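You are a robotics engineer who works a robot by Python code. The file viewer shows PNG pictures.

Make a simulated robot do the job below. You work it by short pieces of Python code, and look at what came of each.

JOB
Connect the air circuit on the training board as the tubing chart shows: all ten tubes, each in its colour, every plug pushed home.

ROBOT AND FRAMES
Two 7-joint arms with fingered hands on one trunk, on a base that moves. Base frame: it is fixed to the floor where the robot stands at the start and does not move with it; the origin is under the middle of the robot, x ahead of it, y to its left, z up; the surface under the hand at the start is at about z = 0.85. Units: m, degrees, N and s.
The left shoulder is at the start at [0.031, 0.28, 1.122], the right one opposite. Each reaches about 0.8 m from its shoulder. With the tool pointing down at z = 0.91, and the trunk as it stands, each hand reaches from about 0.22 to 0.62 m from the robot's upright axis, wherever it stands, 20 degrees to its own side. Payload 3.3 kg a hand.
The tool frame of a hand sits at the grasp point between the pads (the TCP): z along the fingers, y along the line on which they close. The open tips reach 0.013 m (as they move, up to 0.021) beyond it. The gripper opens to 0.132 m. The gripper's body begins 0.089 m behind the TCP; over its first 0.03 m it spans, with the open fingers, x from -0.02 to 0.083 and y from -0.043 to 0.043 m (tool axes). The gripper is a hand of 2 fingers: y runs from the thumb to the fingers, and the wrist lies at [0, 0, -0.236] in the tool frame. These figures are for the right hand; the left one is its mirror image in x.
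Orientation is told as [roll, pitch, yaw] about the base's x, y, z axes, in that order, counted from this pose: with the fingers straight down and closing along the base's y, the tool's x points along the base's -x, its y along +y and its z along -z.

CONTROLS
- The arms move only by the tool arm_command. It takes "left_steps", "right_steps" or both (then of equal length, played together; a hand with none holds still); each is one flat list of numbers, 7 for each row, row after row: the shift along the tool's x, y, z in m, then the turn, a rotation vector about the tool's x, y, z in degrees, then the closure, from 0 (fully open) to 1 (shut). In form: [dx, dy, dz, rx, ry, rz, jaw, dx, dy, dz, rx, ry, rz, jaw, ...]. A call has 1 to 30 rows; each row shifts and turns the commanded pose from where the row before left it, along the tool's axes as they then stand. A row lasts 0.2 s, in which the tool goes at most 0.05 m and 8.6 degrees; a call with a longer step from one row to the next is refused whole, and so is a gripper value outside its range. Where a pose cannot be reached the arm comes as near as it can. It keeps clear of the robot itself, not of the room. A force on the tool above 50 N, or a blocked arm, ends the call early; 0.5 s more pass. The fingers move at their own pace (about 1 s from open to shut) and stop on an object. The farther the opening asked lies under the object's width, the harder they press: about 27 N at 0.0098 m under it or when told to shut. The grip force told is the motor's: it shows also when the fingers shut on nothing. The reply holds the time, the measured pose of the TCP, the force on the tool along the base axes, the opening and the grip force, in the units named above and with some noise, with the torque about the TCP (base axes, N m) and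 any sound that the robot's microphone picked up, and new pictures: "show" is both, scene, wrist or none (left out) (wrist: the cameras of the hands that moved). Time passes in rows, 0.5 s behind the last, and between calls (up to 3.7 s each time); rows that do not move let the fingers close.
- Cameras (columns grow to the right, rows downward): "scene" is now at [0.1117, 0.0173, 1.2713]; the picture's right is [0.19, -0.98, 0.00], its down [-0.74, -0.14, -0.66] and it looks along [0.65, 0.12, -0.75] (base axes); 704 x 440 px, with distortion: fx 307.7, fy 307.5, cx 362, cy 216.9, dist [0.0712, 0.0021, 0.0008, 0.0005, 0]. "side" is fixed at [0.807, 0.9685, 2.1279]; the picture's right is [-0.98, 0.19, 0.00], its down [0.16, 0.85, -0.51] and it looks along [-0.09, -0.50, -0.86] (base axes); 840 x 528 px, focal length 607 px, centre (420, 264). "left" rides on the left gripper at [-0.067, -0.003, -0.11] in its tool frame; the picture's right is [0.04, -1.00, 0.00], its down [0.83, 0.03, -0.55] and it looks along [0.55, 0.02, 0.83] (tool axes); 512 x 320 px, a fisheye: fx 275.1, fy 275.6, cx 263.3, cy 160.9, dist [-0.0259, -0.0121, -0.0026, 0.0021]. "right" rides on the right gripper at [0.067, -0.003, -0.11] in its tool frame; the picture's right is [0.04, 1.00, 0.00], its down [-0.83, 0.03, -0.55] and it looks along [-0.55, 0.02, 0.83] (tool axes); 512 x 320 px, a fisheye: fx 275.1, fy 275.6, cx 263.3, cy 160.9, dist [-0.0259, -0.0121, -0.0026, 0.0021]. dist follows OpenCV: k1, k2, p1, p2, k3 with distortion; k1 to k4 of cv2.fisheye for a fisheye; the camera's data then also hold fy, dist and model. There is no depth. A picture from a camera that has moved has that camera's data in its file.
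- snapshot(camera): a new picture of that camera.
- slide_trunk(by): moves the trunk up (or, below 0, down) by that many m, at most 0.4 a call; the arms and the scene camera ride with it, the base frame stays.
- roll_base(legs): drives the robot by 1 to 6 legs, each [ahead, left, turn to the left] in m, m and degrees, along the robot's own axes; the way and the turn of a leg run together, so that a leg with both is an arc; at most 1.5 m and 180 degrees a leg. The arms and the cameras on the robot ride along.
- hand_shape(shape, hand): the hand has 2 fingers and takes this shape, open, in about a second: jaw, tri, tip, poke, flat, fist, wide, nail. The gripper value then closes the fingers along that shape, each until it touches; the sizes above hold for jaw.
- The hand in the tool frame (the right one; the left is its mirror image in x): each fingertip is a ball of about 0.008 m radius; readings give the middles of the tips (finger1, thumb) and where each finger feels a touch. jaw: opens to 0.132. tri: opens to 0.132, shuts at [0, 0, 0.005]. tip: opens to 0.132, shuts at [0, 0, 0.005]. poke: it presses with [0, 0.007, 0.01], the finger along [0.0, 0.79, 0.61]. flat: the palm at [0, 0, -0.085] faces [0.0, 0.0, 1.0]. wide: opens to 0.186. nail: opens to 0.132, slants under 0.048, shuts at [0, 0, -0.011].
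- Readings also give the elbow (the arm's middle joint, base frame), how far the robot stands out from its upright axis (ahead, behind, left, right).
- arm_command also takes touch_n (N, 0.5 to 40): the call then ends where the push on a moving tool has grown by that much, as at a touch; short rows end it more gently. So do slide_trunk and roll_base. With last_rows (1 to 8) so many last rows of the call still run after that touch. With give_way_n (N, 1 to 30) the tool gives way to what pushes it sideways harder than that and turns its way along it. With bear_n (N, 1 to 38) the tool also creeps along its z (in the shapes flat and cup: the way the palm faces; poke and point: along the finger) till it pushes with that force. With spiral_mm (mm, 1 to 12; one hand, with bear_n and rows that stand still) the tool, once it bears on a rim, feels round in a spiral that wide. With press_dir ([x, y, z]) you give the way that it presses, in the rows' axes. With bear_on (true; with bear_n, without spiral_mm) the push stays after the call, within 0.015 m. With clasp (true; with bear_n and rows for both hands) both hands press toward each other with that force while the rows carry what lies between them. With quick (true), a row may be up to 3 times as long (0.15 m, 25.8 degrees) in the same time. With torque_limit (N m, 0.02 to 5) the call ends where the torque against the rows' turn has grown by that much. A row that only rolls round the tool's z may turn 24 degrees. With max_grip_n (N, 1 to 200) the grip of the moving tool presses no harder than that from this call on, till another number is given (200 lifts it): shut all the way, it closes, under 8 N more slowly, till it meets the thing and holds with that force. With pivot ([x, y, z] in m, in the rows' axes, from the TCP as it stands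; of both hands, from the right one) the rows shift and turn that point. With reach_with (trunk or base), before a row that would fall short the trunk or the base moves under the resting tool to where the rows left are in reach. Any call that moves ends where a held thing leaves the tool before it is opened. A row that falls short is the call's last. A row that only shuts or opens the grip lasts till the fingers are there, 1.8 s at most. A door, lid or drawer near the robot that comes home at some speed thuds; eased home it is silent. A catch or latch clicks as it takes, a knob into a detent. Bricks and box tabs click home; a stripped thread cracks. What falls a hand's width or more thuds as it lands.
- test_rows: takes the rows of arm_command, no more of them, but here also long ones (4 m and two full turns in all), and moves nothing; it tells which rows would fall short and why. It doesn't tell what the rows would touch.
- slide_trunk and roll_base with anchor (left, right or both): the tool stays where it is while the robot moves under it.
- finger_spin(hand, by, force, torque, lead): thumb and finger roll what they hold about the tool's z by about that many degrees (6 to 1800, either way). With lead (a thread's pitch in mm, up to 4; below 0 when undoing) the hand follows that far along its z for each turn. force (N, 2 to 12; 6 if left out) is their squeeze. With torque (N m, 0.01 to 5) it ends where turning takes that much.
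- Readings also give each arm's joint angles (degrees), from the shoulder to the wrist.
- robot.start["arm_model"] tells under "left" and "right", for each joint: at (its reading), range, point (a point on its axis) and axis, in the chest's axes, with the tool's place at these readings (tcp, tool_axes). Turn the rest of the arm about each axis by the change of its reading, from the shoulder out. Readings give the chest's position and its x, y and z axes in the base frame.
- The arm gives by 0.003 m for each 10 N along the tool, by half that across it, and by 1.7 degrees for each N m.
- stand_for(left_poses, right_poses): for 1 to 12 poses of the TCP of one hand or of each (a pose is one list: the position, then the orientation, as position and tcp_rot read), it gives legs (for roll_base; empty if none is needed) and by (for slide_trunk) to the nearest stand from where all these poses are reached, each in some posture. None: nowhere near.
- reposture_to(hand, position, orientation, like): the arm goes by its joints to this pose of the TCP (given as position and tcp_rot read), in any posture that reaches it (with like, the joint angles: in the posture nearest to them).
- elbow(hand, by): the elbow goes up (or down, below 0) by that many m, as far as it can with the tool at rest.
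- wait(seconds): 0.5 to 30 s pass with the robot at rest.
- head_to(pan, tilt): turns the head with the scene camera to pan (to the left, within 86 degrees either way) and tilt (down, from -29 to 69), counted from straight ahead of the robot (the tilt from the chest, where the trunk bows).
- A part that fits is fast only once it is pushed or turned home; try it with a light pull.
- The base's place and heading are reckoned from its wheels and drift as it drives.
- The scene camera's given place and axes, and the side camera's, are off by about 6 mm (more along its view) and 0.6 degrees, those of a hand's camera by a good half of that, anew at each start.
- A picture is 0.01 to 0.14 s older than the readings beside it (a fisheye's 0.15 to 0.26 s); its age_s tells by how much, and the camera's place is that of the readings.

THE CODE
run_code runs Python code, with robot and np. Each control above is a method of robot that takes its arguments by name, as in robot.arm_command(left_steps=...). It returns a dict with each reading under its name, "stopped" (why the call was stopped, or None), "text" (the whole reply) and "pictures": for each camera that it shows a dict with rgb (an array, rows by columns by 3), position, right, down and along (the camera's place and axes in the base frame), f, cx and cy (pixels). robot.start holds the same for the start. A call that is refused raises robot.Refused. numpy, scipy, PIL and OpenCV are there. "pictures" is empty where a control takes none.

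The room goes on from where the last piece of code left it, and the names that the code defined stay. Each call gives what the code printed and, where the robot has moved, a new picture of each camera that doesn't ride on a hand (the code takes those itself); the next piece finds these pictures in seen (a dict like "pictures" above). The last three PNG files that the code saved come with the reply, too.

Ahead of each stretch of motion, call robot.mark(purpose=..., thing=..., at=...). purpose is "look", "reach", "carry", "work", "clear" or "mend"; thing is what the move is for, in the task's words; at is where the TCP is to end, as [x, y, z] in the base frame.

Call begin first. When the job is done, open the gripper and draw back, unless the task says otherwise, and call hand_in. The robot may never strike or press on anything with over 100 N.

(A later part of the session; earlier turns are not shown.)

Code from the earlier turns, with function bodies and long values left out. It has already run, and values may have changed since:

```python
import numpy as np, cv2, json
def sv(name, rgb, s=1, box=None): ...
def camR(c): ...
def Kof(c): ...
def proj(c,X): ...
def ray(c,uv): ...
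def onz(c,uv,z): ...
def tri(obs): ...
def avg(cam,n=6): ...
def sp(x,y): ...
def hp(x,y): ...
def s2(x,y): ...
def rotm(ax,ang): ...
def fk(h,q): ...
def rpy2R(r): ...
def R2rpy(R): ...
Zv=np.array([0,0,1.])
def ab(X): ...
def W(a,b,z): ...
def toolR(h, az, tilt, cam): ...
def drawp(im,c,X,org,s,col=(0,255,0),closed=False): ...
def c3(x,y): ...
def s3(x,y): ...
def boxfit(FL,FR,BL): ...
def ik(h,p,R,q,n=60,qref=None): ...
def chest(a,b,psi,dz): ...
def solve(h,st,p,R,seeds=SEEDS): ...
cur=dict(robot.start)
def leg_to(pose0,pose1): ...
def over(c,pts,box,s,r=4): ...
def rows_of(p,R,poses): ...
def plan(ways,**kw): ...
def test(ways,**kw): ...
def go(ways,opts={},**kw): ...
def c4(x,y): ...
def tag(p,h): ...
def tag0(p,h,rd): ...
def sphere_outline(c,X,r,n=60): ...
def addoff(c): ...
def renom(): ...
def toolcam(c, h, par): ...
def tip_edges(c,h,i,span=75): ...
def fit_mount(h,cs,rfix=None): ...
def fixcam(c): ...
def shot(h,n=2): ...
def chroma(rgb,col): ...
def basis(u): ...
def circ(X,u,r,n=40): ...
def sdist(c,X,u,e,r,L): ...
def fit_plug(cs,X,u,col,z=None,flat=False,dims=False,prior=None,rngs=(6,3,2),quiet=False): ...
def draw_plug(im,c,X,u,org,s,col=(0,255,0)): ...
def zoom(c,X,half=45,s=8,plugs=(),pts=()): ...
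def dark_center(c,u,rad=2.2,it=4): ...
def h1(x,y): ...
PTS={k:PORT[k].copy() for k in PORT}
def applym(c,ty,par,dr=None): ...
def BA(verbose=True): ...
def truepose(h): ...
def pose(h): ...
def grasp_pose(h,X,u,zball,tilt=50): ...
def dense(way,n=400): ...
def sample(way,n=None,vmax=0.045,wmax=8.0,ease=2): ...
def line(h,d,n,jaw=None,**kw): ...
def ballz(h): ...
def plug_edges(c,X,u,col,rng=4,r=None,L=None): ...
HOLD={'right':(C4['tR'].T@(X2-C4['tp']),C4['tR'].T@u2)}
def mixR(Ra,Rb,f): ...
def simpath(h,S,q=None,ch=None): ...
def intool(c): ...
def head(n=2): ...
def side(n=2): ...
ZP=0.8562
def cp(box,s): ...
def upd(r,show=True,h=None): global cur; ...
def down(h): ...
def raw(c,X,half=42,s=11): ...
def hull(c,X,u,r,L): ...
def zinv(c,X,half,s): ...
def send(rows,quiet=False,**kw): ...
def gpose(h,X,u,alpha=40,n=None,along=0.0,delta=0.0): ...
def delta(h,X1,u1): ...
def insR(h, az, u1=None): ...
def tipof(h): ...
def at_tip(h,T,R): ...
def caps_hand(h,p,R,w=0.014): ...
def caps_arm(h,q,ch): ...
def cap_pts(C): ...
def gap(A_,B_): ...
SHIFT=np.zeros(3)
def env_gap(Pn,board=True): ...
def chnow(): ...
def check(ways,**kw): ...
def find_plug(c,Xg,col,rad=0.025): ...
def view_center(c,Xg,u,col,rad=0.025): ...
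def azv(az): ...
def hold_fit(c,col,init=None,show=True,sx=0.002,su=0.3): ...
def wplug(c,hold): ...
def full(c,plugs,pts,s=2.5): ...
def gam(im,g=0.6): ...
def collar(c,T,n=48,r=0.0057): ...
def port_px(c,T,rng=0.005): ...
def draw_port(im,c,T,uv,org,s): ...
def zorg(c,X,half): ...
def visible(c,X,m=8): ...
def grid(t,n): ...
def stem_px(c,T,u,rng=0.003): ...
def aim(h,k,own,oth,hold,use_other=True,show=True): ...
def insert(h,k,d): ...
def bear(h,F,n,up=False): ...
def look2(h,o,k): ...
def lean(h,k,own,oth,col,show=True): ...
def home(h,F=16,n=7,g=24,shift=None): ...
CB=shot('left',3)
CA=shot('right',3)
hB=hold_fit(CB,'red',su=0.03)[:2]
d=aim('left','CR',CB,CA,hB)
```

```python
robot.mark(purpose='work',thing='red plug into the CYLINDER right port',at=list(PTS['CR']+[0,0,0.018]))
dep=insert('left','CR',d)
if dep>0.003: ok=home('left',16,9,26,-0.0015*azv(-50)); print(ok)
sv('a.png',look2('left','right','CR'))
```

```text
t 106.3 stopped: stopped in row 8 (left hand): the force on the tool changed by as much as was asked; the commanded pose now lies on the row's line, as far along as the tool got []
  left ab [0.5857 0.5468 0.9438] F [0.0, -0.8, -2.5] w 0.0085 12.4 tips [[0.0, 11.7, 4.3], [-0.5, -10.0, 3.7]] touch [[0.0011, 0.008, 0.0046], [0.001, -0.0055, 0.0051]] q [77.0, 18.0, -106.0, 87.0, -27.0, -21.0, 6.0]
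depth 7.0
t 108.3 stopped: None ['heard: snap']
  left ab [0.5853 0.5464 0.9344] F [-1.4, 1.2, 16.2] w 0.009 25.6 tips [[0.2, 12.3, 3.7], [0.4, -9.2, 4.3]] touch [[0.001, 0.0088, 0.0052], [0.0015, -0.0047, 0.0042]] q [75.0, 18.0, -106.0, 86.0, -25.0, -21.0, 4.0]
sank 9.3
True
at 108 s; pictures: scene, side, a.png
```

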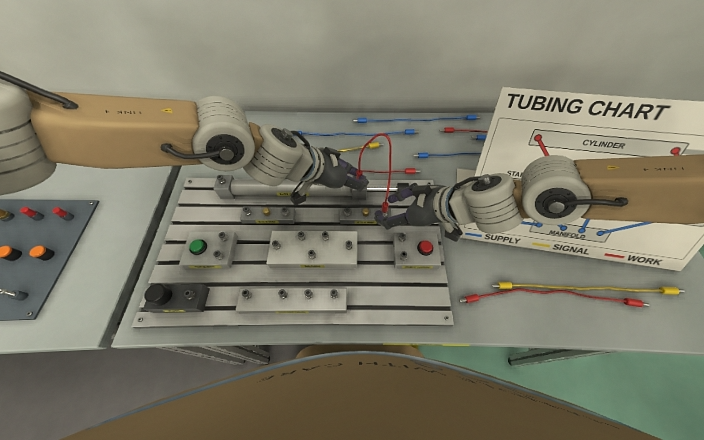

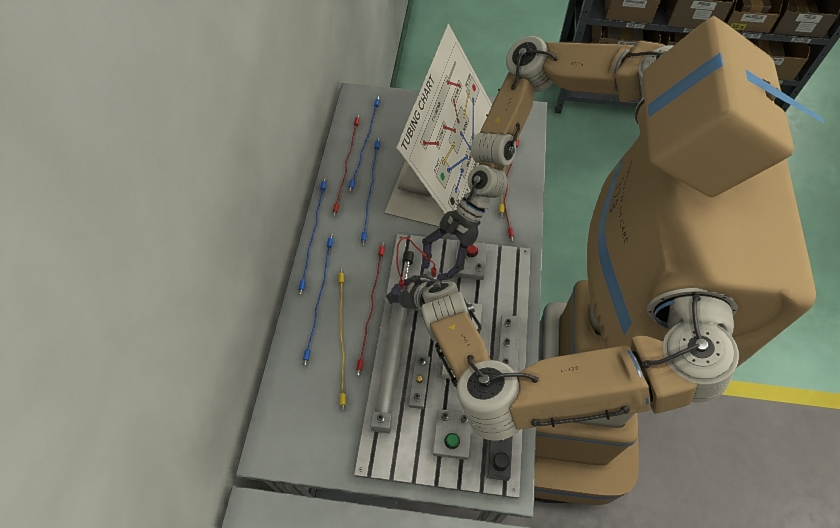

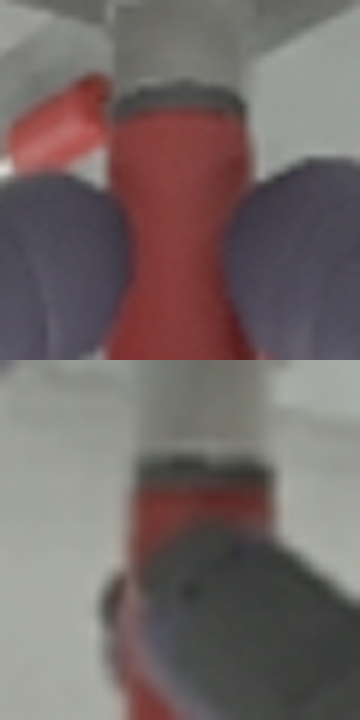

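```python
r=line('left',np.array([0,0,0.008]),3)
bear('left',3,4,True); ims=[look2('left','right','CR')]
bear('left',6,5,True); ims.append(look2('left','right','CR'))
sv('a.png',np.hstack(ims))
```

```text
t 109.1 stopped: None []
  left ab [0.5863 0.5464 0.9363] F [-0.2, -2.0, 3.0] w 0.0089 26.1 tips [[0.2, 12.3, 3.7], [0.2, -9.9, 4.3]] touch [[0.0005, 0.0081, 0.0053], [0.0002, -0.0045, 0.0041]] q [75.0, 18.0, -106.0, 86.0, -26.0, -21.0, 4.0]
   meas-cmd left [-0.2 -0.4 -6. ] [ 0.43  0.11 -0.  ]
t 110.1 stopped: None []
  left ab [0.5854 0.5473 0.9357] F [1.3, -3.6, -3.1] w 0.0084 26.1 tips [[-0.2, 11.6, 4.7], [0.2, -9.9, 4.3]] touch [[0.001, 0.0084, 0.0043], [0.0013, -0.0047, 0.0054]] q [76.0, 18.0, -106.0, 87.0, -27.0, -22.0, 5.0]
moved 1.3
t 111.3 stopped: None []
  left ab [0.5852 0.5475 0.9359] F [0.0, -4.2, -5.9] w 0.0083 25.8 tips [[-0.2, 11.6, 4.7], [0.2, -9.9, 4.3]] touch [[0.0007, 0.0078, 0.0055], [0.0005, -0.0041, 0.0046]] q [76.0, 18.0, -106.0, 87.0, -27.0, -22.0, 5.0]
moved 0.2
at 111 s; pictures: scene, side, a.png
```

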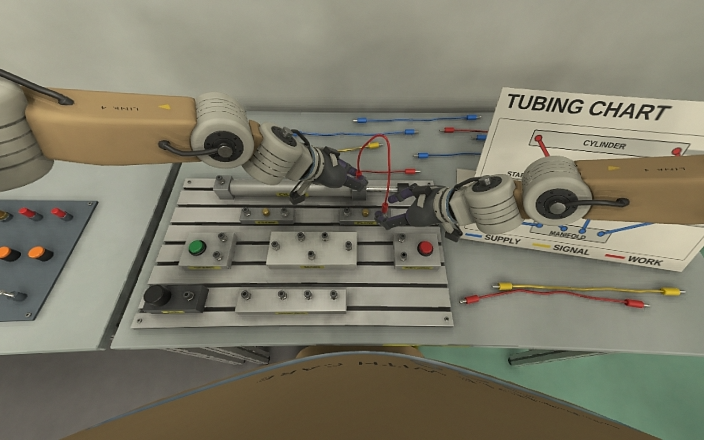

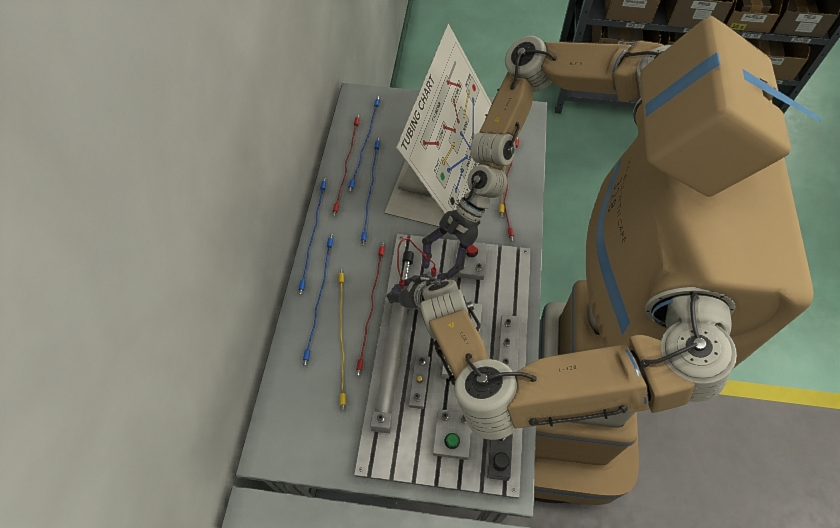

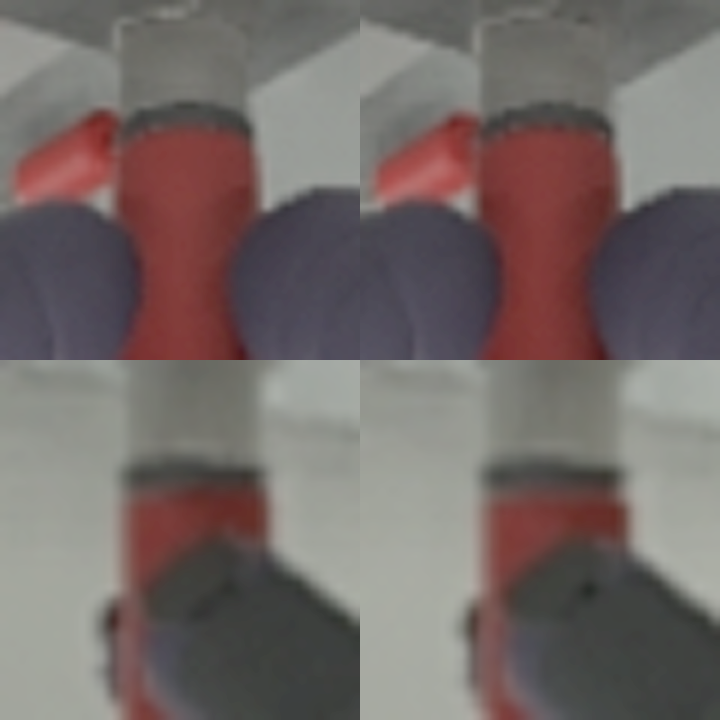

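```python
p,R=pose('left'); rows=np.array([[0,0,0,0,0,0,1.0]]*6); rows[:2,:3]=R.T@np.array([0.0002,-0.002,0])/2
r=send({'left':rows},bear_n=6,press_dir=[-x for x in down('left')]); print((pose('left')[0][2]-p[2])*1000)
sv('a.png',look2('left','right','CR'))
```

```text
t 113.0 stopped: None []
  left ab [0.5852 0.5474 0.937 ] F [1.9, -1.1, -7.2] w 0.0083 25.7 tips [[-0.2, 11.6, 4.7], [0.2, -9.9, 4.3]] touch [[0.0012, 0.0077, 0.0054], [0.0015, -0.0049, 0.0048]] q [76.0, 18.0, -106.0, 86.0, -27.0, -21.0, 5.0]
0.8330773347741127
at 113 s; pictures: scene, side, a.png
```

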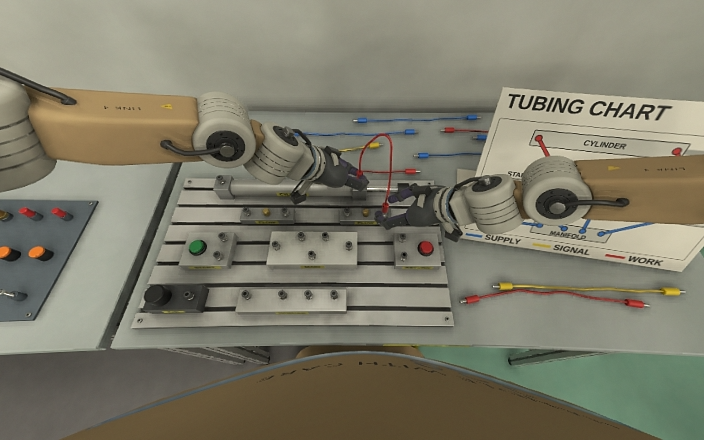

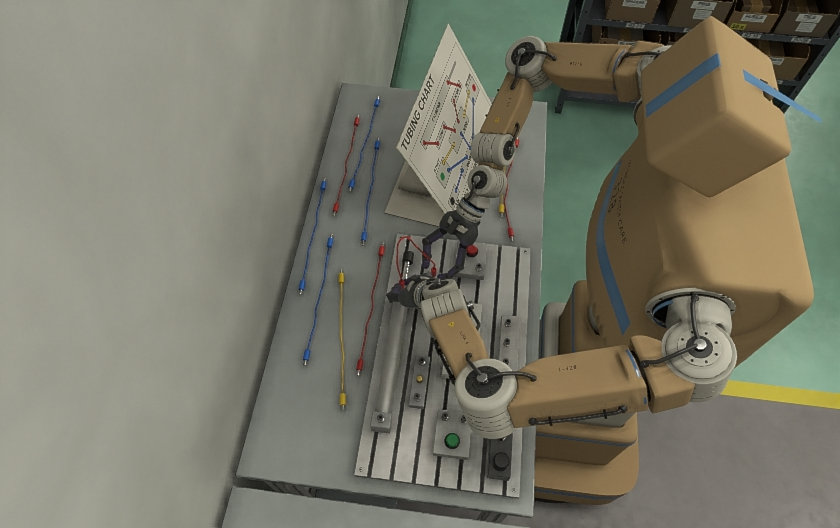

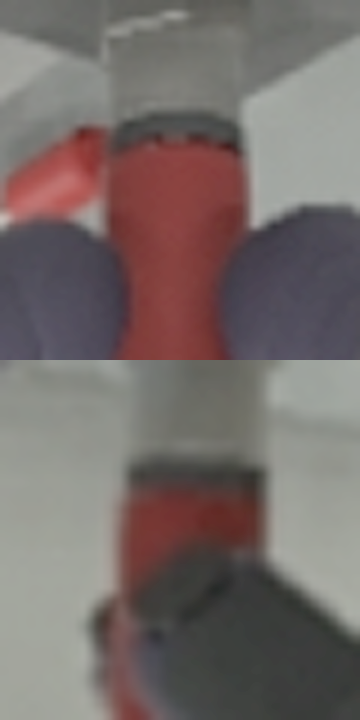

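```python
robot.mark(purpose='clear',thing='red plug in the CYLINDER right port',at=list(W(0.44,0.64,1.04)))
send({'left':np.array([[0,0,0,0,0,0,0.78]])})
PTS['CR'][2]=0.9180
DONE=[('CR','FRr')]
H=head(3); S=side(3); CB=shot('left'); CA=shot('right')
sv('a.png',gam(np.hstack([zoom(CB,PTS['CR']+[0,0,0.006],30,6),zoom(CA,PTS['CR']+[0,0,0.006],20,9),zoom(H,W(0.35,0.25,0.856),60,3)])))
def locate_flat(c,Xg,ug,col,rad=0.025):
    X0=find_plug(c,Xg,col,rad); X0=onz(c,proj(c,X0)[0],ZP)[0]
    return fit_plug([c],X0,ug,col,z=ZP,flat=True,rngs=(3,2,2))
X,u=locate_flat(H,W(0.336,0.325,ZP),azv(102),'red')
def arch(k1,k2,lean=(0,0)):
    A_,B_=PTS[k1]+SHIFT+[0,0,0.026],PTS[k2]+SHIFT+[0,0,0.026]; dd=np.linalg.norm((A_-B_)[:2]); hh=(0.272-dd*np.pi/2)/2+dd/2
    t=np.linspace(0,np.pi,24); c_=(1-np.cos(t))/2; s_=np.sin(t)**0.7
    P_=A_+np.outer(c_,B_-A_)+np.outer(s_*hh,Zv)+np.outer(s_**2,W(lean[0],lean[1],0))
    return np.vstack([np.c_[P_,np.full(24,0.003)]]+[np.c_[np.linspace(Q-[0,0,0.02],Q-[0,0,0.005],3),np.full(3,0.0065)] for Q in(A_,B_)])
LEAN={('CR','FRr'):(0.015,-0.02)}
def tubes_pts(): return np.vstack([arch(*k,LEAN.get(k,(0,0))) for k in DONE])
_eg=env_gap
def env_gap(Pn,board=True):
    o=_eg(Pn,board); o['tubes']=gap(Pn,tubes_pts()); return {k:float(v) for k,v in o.items()}
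pg,Rg=gpose('right',X,u,21,delta=0.0025)
p,R=pose('right'); pl_,Rl=pose('left'); RB=toolR('left',-60-18,35,'low')
WAY={'right':[(p-0.045*azv(55)+[0,0,0.03],R,0.78),(W(0.40,0.36,1.0),mixR(R,Rg,0.45),0.8),(pg+[0,0,0.035]-0.005*u,Rg,0.8)],'left':[(pl_-0.045*azv(-50)+[0,0,0.03],Rl,0.78),(W(0.44,0.66,1.04),RB,0.78)]}
check(WAY); check({'right':WAY['right']+[(pg,Rg,0.8)]})
```

```text
t 115.0 stopped: None []
  left ab [0.5851 0.5454 0.9366] F [-0.4, -0.9, -0.5] w 0.0299 0.1 tips [[-0.3, 23.1, 4.2], [-0.5, -22.6, 4.6]] touch None q [76.0, 18.0, -105.0, 86.0, -27.0, -21.0, 5.0]
   meas-cmd left [-0.  -0.7 -0.4] [-0.05 -0.08 -0.01]
plug [0.3483 0.3218 0.8562] dir [-0.229  0.973  0.   ] r,L 0.0062 0.0242 n 35 rms px 0.42
left q [ 81.  48. -86. 133. -58. -20.  17.] ikerr 0.0 {'chart': (0.19, 0), 'table': (0.074, 0), 'wall': (0.26, 0), 'parts': (0.012, 0), 'tubes': (0.006, 0)}
right q [ 45.  53. -86.  72. -49.  54.  90.] ikerr 0.0 {'chart': (0.044, 22), 'table': (0.033, 22), 'wall': (0.327, 0), 'parts': (0.016, 0), 'tubes': (0.007, 0)}
arm-arm 0.039 at 0 of 23 end 0.33
   ['every row is in reach']
right q [ 44.  46. -91.  62. -47.  58.  86.] ikerr 0.0 {'chart': (0.029, 23), 'table': (-0.002, 23), 'wall': (0.326, 0), 'parts': (0.016, 0), 'tubes': (0.007, 0)}
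arm-arm 0.037 at 0 of 24 end 0.234
   ['every row is in reach']
at 115 s; pictures: scene, side, a.png
```

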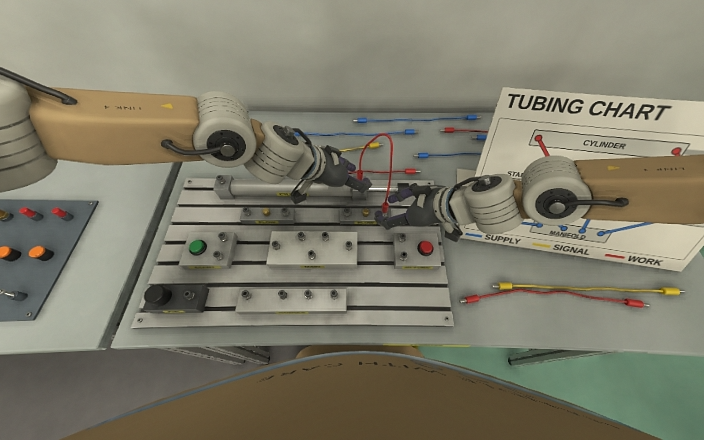

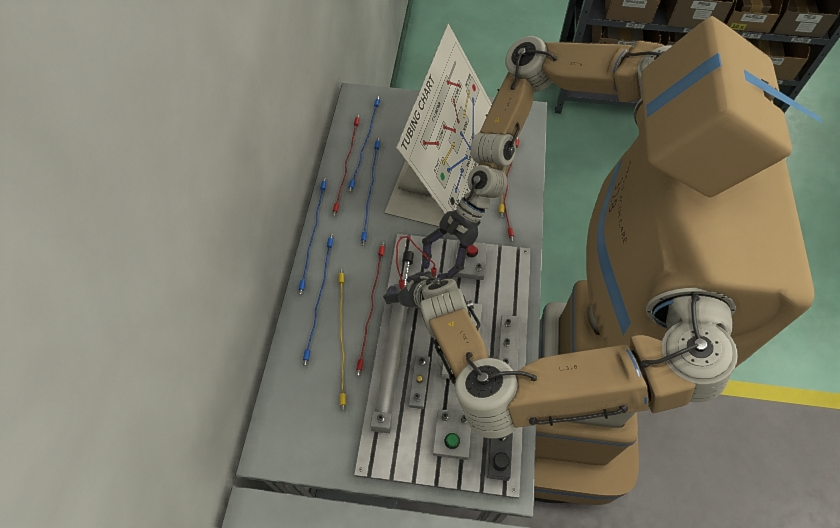

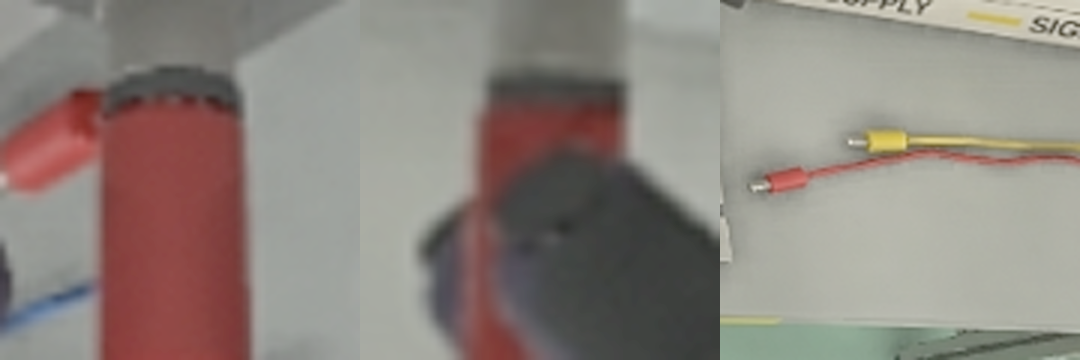

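```python
robot.mark(purpose='reach',thing='plug of the second red tube',at=list(pg))
r=go(WAY)
def prepick_look(h,X,u,col,alpha):
    C=shot(h); X,u=locate_flat(C,X,u,col,0.012); pg,Rg=gpose(h,X,u,alpha,delta=0.0025)
    check({h:[(pg,Rg,0.8)]}); sv('a.png',np.hstack([zoom(C,X,60,5,[(X,u)]),over(C,[],(0,10,512,310),2)])); return X,u,pg,Rg
X,u,pg,Rg=prepick_look('right',X,u,'red',21)
```

```text
t 120.0 stopped: None []
  left ab [0.4402 0.6604 1.0405] F [0.2, -0.6, 0.0] w 0.0299 0.0 tips [[-0.3, 23.1, 4.2], [-0.5, -22.6, 4.6]] touch None q [94.0, 47.0, -103.0, 134.0, -48.0, -20.0, 19.0]
  right ab [0.3495 0.3139 0.8965] F [-0.8, 0.1, 0.5] w 0.0251 0.1 tips [[0.0, 20.8, 5.0], [-0.1, -20.5, 5.1]] touch None q [51.0, 55.0, -100.0, 77.0, -33.0, 56.0, 101.0]
   meas-cmd right [-0.9 -1.6  0.3] [ 0.2   0.25 -0.14]
   meas-cmd left [-0.3 -0.6  0.9] [-0.21 -0.    0.24]
  err right [-0.  -0.3  0.7] 0.32
  err left [-0.1  0.1  1.6] 0.3
plug [0.3483 0.3206 0.8562] dir [-0.227  0.974 -0.   ] r,L 0.0062 0.0242 n 99 rms px 0.12
right q [ 47.  47. -99.  64. -36.  60.  95.] ikerr 0.0 {'chart': (0.029, 2), 'table': (-0.002, 2), 'wall': (0.432, 0), 'parts': (0.029, 2), 'tubes': (0.194, 0)}
arm-arm 0.334 at 0 of 3 end 0.343
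   ['every row is in reach']
at 120 s; pictures: scene, side, a.png
```

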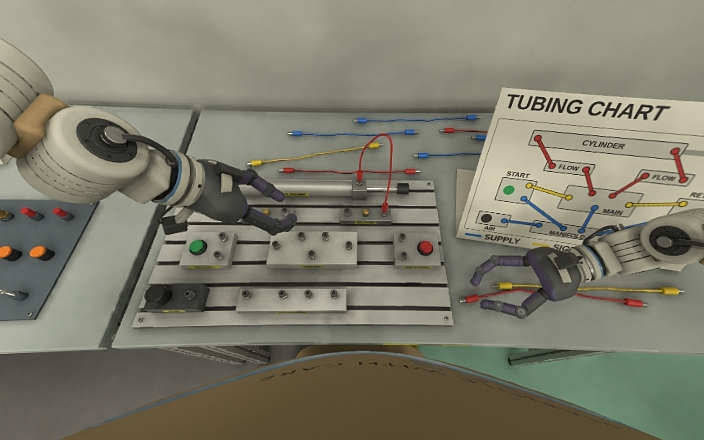

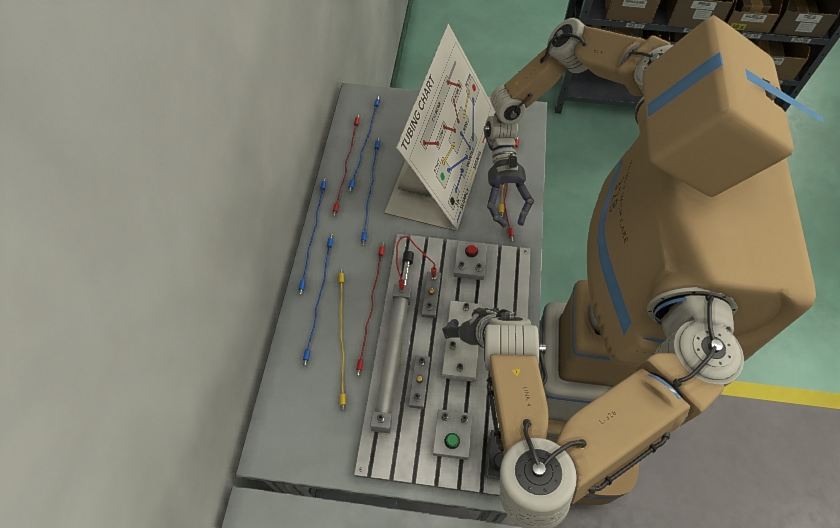

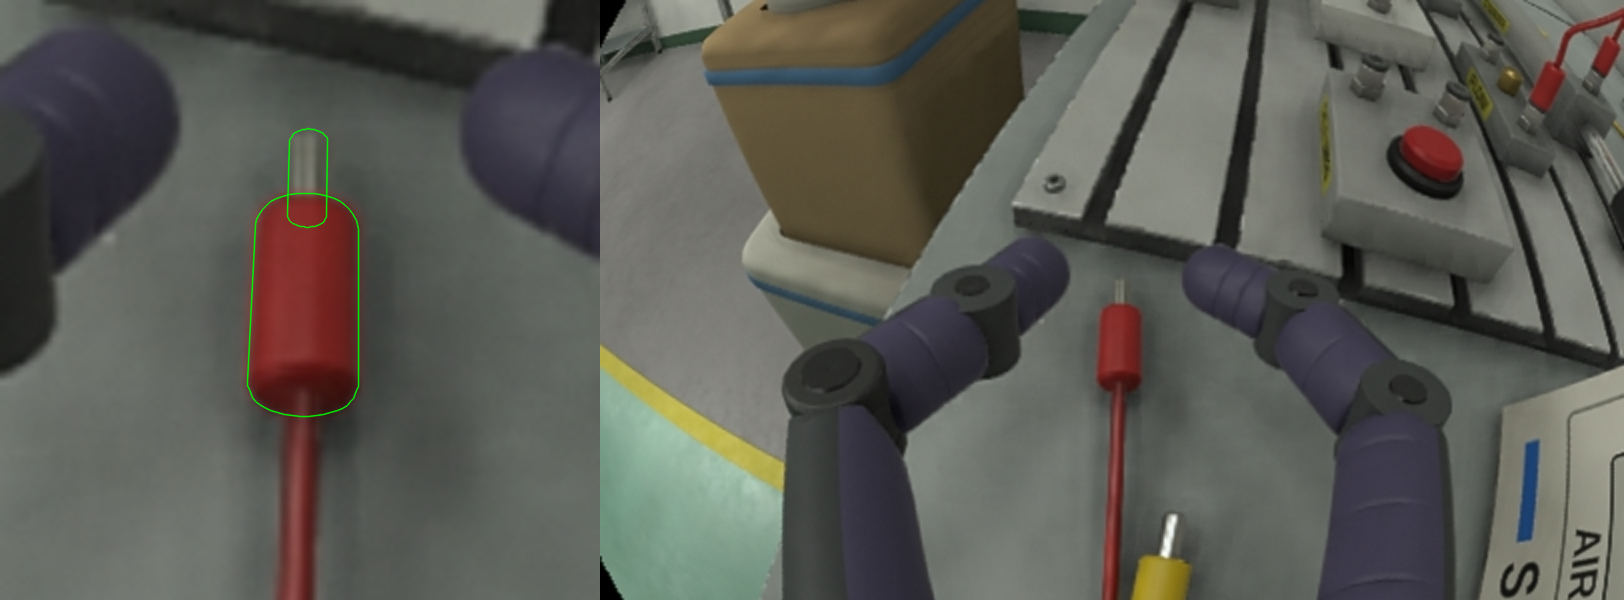

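```python
r=go({'right':[(pg+[0,0,0.003],Rg,0.8)]},vmax=0.02)
r=send({'right':np.array([[0,0,0,0,0,0,0.8]]*6)},bear_n=5,press_dir=down('right')); print(ballz('right'),cur['right_torque'])
C=shot('right'); X2,u2=fit_plug([C],X,u,'red',z=ZP,flat=True); HOLD['right']=(C['tR'].T@(X2-C['tp']),C['tR'].T@u2); print(HOLD['right'])
X1,u1,tc=hold_fit(C,'red',su=0.02)
sv('a.png',zoom(tc,X1,60,5,[(X1,u1)],C['tips']))
```

```text
t 121.2 stopped: None []
  right ab [0.35   0.3159 0.8631] F [-0.3, 0.2, -0.7] w 0.0251 0.0 tips [[0.0, 20.8, 5.0], [-0.1, -20.5, 5.1]] touch None q [48.0, 49.0, -102.0, 67.0, -31.0, 60.0, 98.0]
   meas-cmd right [-1.  -1.1 -1.1] [ 0.2   0.01 -0.04]
  err right [ 0.   0.4 -1.4] 0.27
t 122.6 stopped: None []
  right ab [0.351  0.3152 0.8596] F [-0.4, 0.4, 4.6] w 0.0253 0.1 tips [[0.0, 20.8, 5.0], [-0.4, -21.9, 5.1]] touch [None, [-0.0043, -0.0234, 0.0139]] q [48.0, 48.0, -102.0, 66.0, -31.0, 60.0, 98.0]
[[0.3697 0.3247 0.8569]
 [0.3281 0.3149 0.8565]] [0.07, 0.1, -0.01]
plug [0.3482 0.3214 0.8562] dir [-0.228  0.974 -0.   ] r,L 0.0062 0.0242 n 121 rms px 0.12
(array([-0.0001, -0.0009,  0.0068]), array([0.3553, 0.0004, 0.9347]))
right in tool [-0.1 -0.9  6.8] alpha 20.7 side 0.0 delta 0.7 ahead 1.5 tip [ 8.4 -0.9 29.4]
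at 123 s; pictures: scene, side, a.png
```

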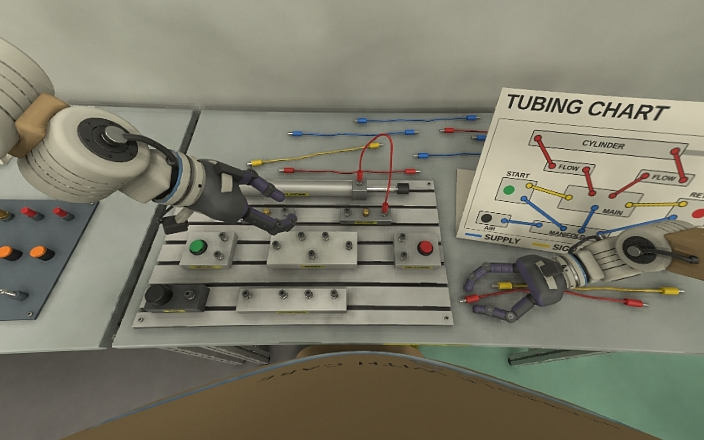

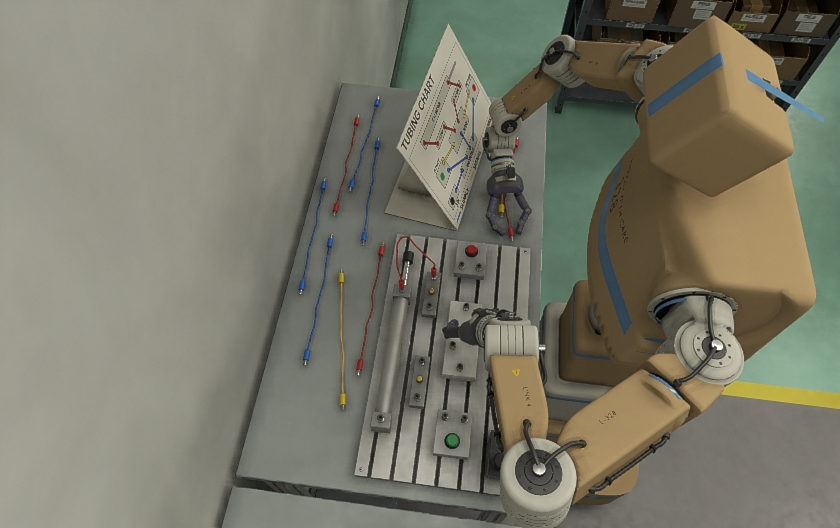

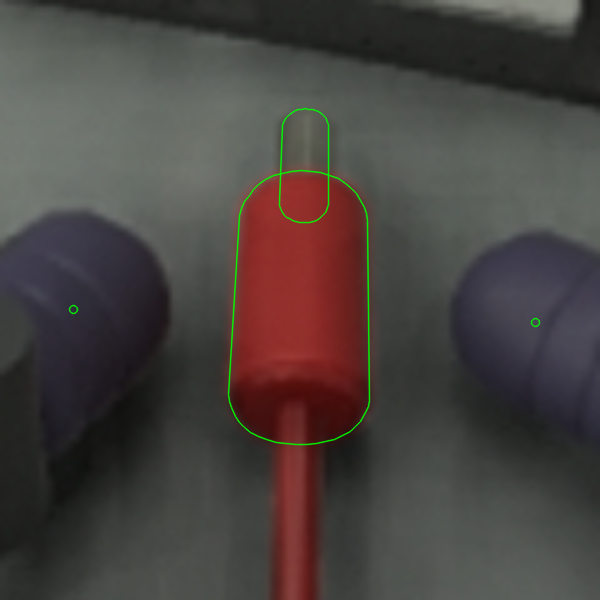

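```python
def touch_angle(h):
    t=cur.get(h+'_touch'); 
    if not t or any(x is None for x in t): return None
    u1=HOLD[h][1]; n=np.cross(u1,[0,1,0]); n*=np.sign(n[2]); tp=np.array(cur[h+'_fingertips']); d=np.array(t)-tp
    return 'n-offset %.1f mm, tips %.1f apart'%((d@n).mean()*1000,(tp[0,1]-tp[1,1])*1000)
r=send({'right':np.array([[0,0,0,0,0,0,1.0]]*4)},bear_n=3,press_dir=down('right'),max_grip_n=12); print(ballz('right'),touch_angle('right'))
C=shot('right'); X1,u1,tc=hold_fit(C,'red',su=0.02); HOLD['right']=(X1,u1)
sv('a.png',zoom(tc,X1,60,5,[(X1,u1)],C['tips']))
RA=insR('right',50); pA=W(0.44,0.53,1.24); p0,Rn=pose('right')
WAY={'right':[(p0+[0,0,0.04],Rn,1),(W(0.37,0.33,1.03),mixR(Rn,RA,0.2),1),(W(0.42,0.42,1.19),mixR(Rn,RA,0.6),1),(pA,RA,1)]}
check(WAY,vmax=0.035,wmax=7)
```

```text
t 123.9 stopped: None []
  right ab [0.3508 0.3155 0.8598] F [-1.2, 1.4, 2.4] w 0.0082 11.7 tips [[0.4, 11.2, 5.3], [0.4, -13.3, 4.9]] touch [[-0.0005, 0.0051, 0.005], [-0.0011, -0.008, 0.007]] q [48.0, 48.0, -102.0, 66.0, -31.0, 60.0, 98.0]
[[0.3607 0.3231 0.8579]
 [0.337  0.3171 0.858 ]] n-offset 1.4 mm, tips 24.5 apart
right in tool [-0.1 -0.8  5.7] alpha 19.8 side 0.5 delta 0.3 ahead 0.4 tip [ 8.1 -0.6 28.4]
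right q [136.   7. -98. 104. -61.  27.  57.] ikerr 0.0 {'chart': (0.033, 0), 'table': (0.008, 0), 'wall': (0.35, 11), 'parts': (0.032, 0), 'tubes': (0.183, 7)}
arm-arm 0.15 at 23 of 24 end 0.15
   ['every row is in reach']
at 124 s; pictures: scene, side, a.png
```

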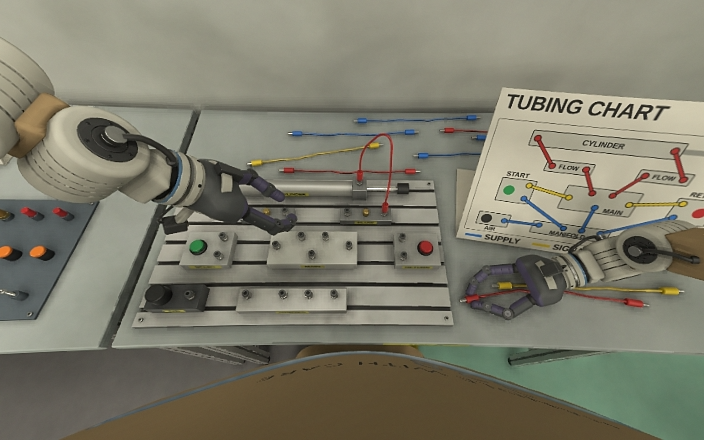

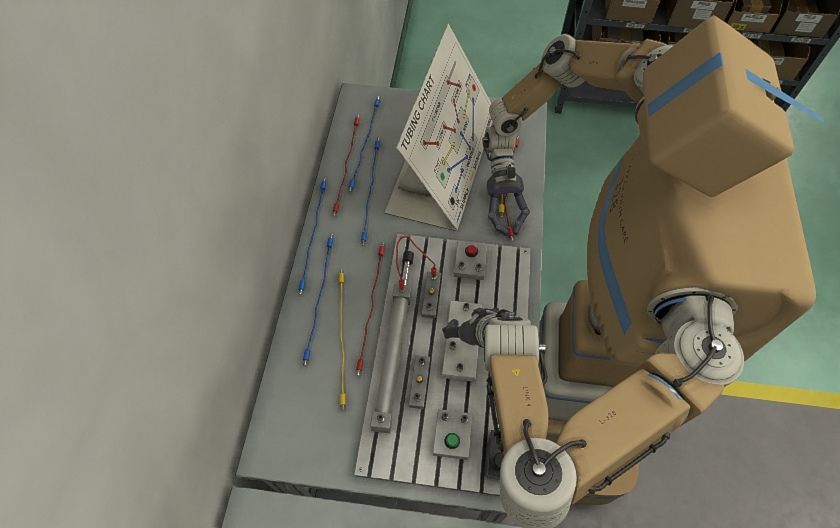

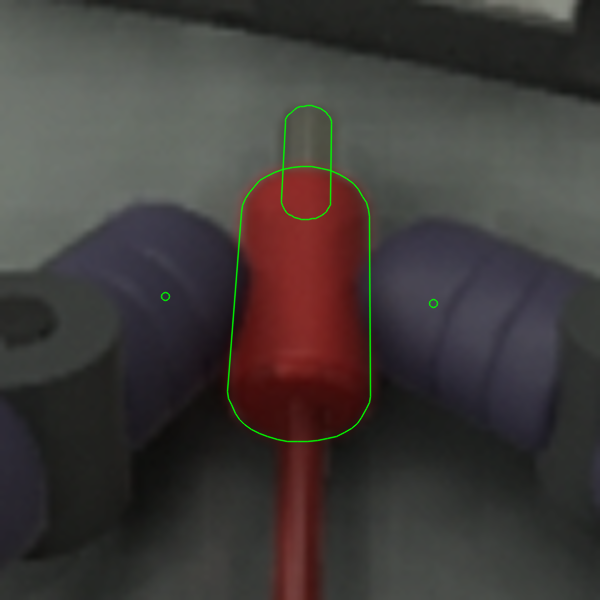

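```python
robot.mark(purpose='carry',thing='second red tube',at=list(pA))
r=go(WAY,vmax=0.035,wmax=7)
def hang_look(A,B,Xe,col,wait=1.0):
    if wait: upd(robot.wait(seconds=wait),False)
    CA=shot(A); hA=hold_fit(CA,col,su=0.1); HOLD[A]=hA[:2]; print(touch_angle(A)); CB=shot(B); H=head(2); S=side(2)
    X0=find_plug(CB,Xe,col,0.05); ob=[(CB,view_center(CB,X0,-Zv,col,0.01))]
    X1,u1=fit_plug([CB],X0,-Zv,col,prior=lambda x,v:(v+Zv)/0.05)
    for c in (H,S):
        try: ob.append((c,view_center(c,X1,-Zv,col,0.015)))
        except Exception as e: print('no view',e)
    X,e=tri(ob); print('tri',ab(X),e)
    sv('a.png',np.hstack([zoom(hA[2],hA[0],80,3,[hA[:2]]),zoom(CB,X1,40,6,[(X1,u1)]),zoom(H,X,40,6,pts=[X]),zoom(S,X,40,6,pts=[X])])); return X,X1,u1
if not r['stopped']: X,Xb,ub=hang_look('right','left',pA+W(0.04,0,-0.22),'red')
```

```text
t 130.0 stopped: None []
  right ab [0.4409 0.5289 1.2402] F [0.7, -0.6, -0.8] w 0.0072 5.5 tips [[0.4, 11.2, 5.3], [0.4, -13.3, 4.9]] touch [[-0.0013, 0.0057, 0.0059], [-0.0014, -0.0073, 0.0058]] q [132.0, 8.0, -92.0, 105.0, -68.0, 25.0, 56.0]
   meas-cmd right [-0.   0.2 -1.3] [-0.12 -0.06 -0.15]
  err right [-0.   0.1 -1.3] 0.2
right in tool [-2.4 -0.7  8.8] alpha 40.3 side 0.7 delta 4.2 ahead 1.2 tip [13.2 -0.5 27.2]
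n-offset 1.2 mm, tips 24.5 apart
plug [0.502  0.5477 1.0076] dir [ 0.014 -0.031 -0.999] r,L 0.0062 0.0242 n 55 rms px 0.35
tri [0.5    0.5524 1.0093] [array([ 0.5, -0.1]), array([ 0.1, -0. ]), array([ 0.2, -0.1])]
at 133 s; pictures: scene, side, a.png
```

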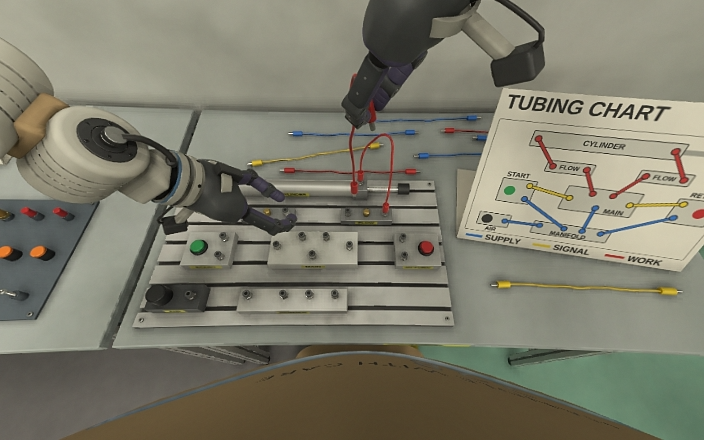

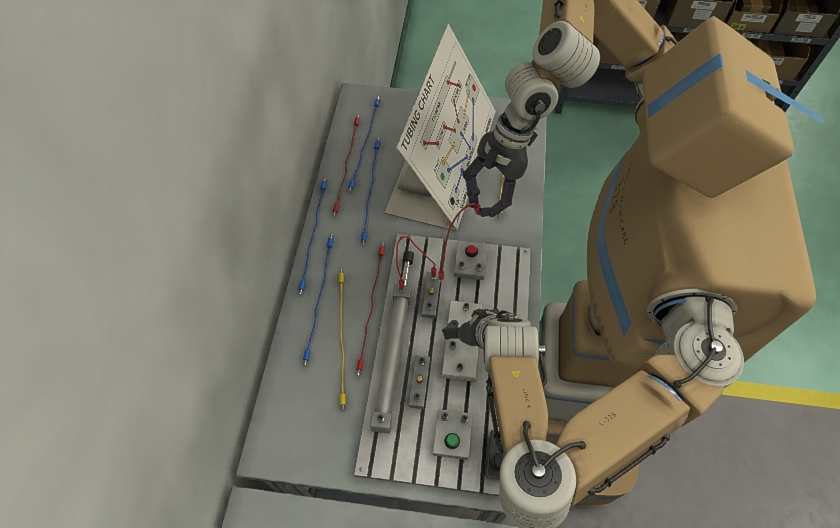

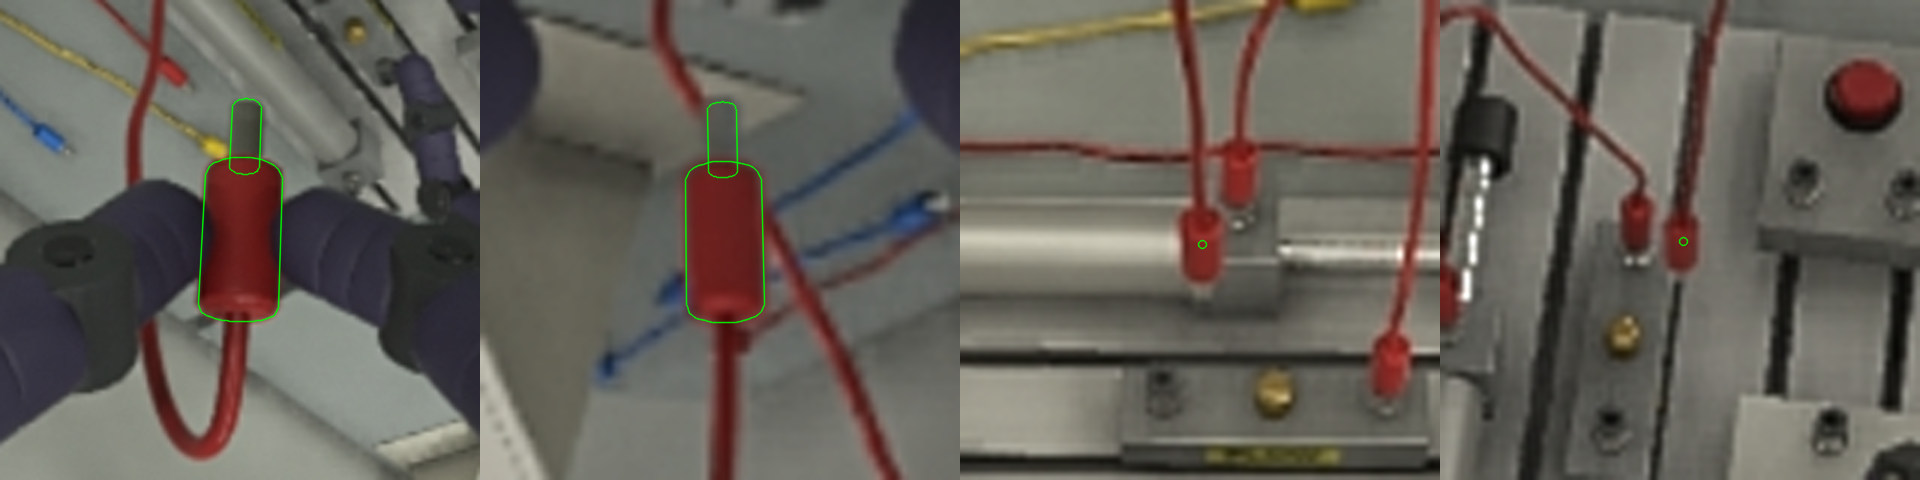

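```python
def onray(c,Xa,Xb):
    d=Xa-c['position']; d/=np.linalg.norm(d); return c['position']+d*((Xb-c['position'])@d)
def hang_reach(B,X,Xb,ub,az,col,alpha=38):
    Xg=onray(shot(B,1),Xb,X); pg,Rg=gpose(B,Xg,ub,alpha,n=azv(az)); p,R=pose(B)
    way=[(pg,Rg,0.78)]
    if np.linalg.norm(pg-p)>0.1: way=[(pg-0.04*azv(az)+[0,0,0.005],Rg,0.78)]+way
    robot.mark(purpose='reach',thing='hanging plug of the %s tube'%col,at=list(pg))
    r=go({B:way},vmax=0.035)
    s=1 if B=='right' else -1; al=np.radians(alpha); HOLD[B]=(np.array([0,0,0.0052]),np.array([s*np.sin(al),0,np.cos(al)]))
    C=shot(B); X1,u1,tc=hold_fit(C,col,sx=0.01,su=0.02); HOLD[B]=(X1,u1); tw=C['tp']+C['tips']@C['tR'].T
    sv('a.png',np.hstack([zoom(tc,X1,50,4,[(X1,u1)],C['tips']),zoom(head(),Xg,25,8,pts=list(tw)+[Xg]),zoom(side(),Xg,25,8,pts=list(tw)+[Xg])])); return X1,u1
X1,u1=hang_reach('left',X,Xb,ub,-60,'red')
```

```text
t 134.1 stopped: None []
  left ab [0.4989 0.553  1.0115] F [-0.4, -0.3, 0.0] w 0.0299 0.0 tips [[-0.3, 23.1, 4.2], [-0.5, -22.6, 4.6]] touch None q [85.0, 27.0, -102.0, 112.0, -40.0, -23.0, 13.0]
   meas-cmd left [-0.2  0.2 -2.1] [-0.01  0.14 -0.37]
  err left [-0.1 -2.  -2.1] 0.55
left in tool [ 1.8 -0.   5.5] alpha 38.7 side 0.4 delta 1.5 ahead -0.9 tip [-13.3   0.1  24.3]
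at 134 s; pictures: scene, side, a.png
```

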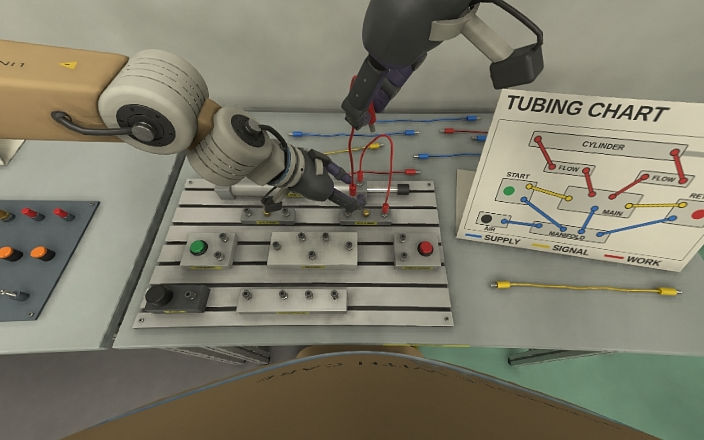

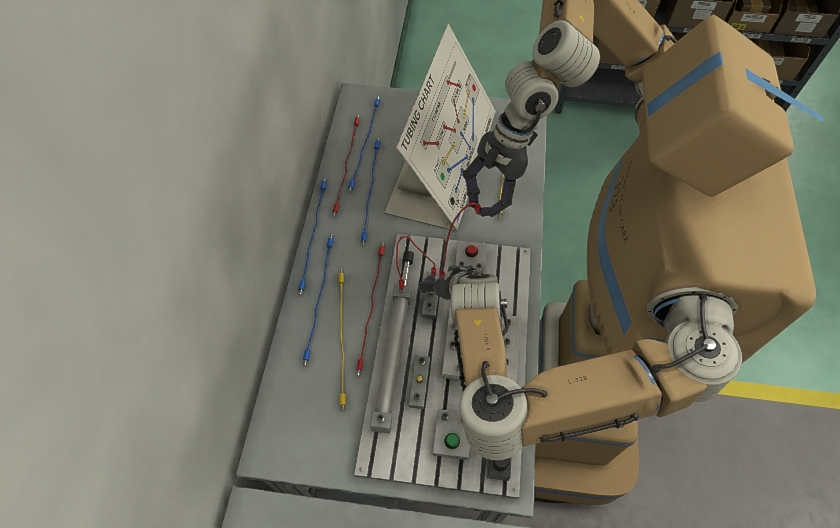

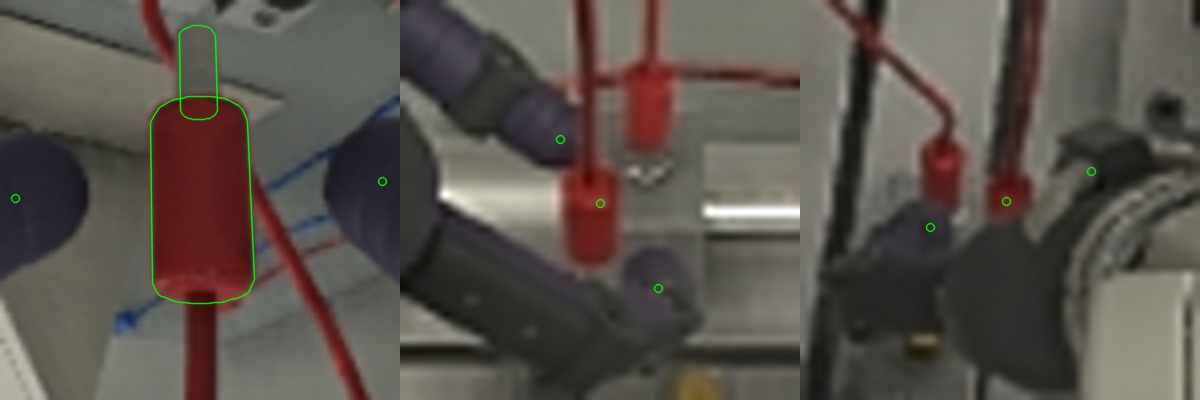

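```python
def close(h,col,g=14):
    r=send({h:np.array([[0,0,0,0,0,0,1.0]]*3)},max_grip_n=g); C=shot(h); X1,u1,tc=hold_fit(C,col,su=0.02); HOLD[h]=(X1,u1); print(touch_angle(h)); return zoom(tc,X1,45,5,[(X1,u1)],C['tips'])
im=close('left','red')
CA=shot('right',3); hA=hold_fit(CA,'red',su=0.1); HOLD['right']=hA[:2]
sv('a.png',np.hstack([im,zoom(hA[2],hA[0],45,5,[hA[:2]],CA['tips'])]))
def P(k): return PTS[k]+SHIFT
for azA in (5,15):
    RA=insR('right',azA); RB=insR('left',-65)
    pA=at_tip('right',P('FRl')+[0,0,0.011],RA); pB=at_tip('left',P('VB')+W(0.01,0.075,0.045),RB)
    WAY={'right':[(W(0.48,0.56,1.12),mixR(pose('right')[1],RA,0.7),1),(pA+[0,0,0.05],RA,1),(pA,RA,1)],'left':[(W(0.48,0.66,1.01),RB,1),(pB,RB,1)]}
    check(WAY,vmax=0.03)
```

```text
t 136.2 stopped: None []
  left ab [0.4982 0.5543 1.0119] F [0.6, -0.1, 0.2] w 0.0085 12.9 tips [[0.2, 9.3, 3.9], [0.2, -12.5, 4.2]] touch [[-0.0013, 0.0046, 0.0038], [-0.0015, -0.0061, 0.0024]] q [85.0, 27.0, -102.0, 112.0, -40.0, -23.0, 13.0]
   meas-cmd left [ 0.4  0.7 -1.1] [-0.08  0.09 -0.29]
left in tool [-4.1 -1.3 -0.7] alpha 39.4 side -0.8 delta -7.0 ahead -2.0 tip [-19.4  -1.6  17.9]
n-offset -1.8 mm, tips 21.8 apart
right in tool [-2.4 -0.7  8.9] alpha 41.0 side 0.6 delta 4.2 ahead 1.2 tip [13.4 -0.5 27.1]
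left q [ 67.  54. -88. 118. -41. -14. -14.] ikerr 0.0 {'chart': (0.23, 0), 'table': (0.113, 13), 'wall': (0.344, 0), 'parts': (0.061, 13), 'tubes': (0.065, 0)}
right q [  78.  -19. -114.   78.  -72.  -48.   94.] ikerr 0.0 {'chart': (0.188, 13), 'table': (0.069, 13), 'wall': (0.355, 11), 'parts': (0.026, 13), 'tubes': (0.028, 13)}
arm-arm 0.03 at 10 of 14 end 0.04
   ["right hand would fall short: row 10, 11 (row 10: the arm would meet the robot's body; short by 0.018 m and 2.0 degrees; another posture of the arm reaches the last pose; with reach_with the robot looks for a place from which the rows are in reach)"]
left q [ 67.  54. -89. 118. -40. -14. -13.] ikerr 0.0 {'chart': (0.23, 0), 'table': (0.113, 12), 'wall': (0.344, 0), 'parts': (0.061, 12), 'tubes': (0.065, 0)}
right q [  79.  -11. -113.   87.  -62.  -51.   79.] ikerr 0.0 {'chart': (0.182, 12), 'table': (0.069, 12), 'wall': (0.353, 10), 'parts': (0.026, 12), 'tubes': (0.019, 12)}
arm-arm 0.032 at 8 of 13 end 0.044
   ['every row is in reach']
at 136 s; pictures: scene, side, a.png
```

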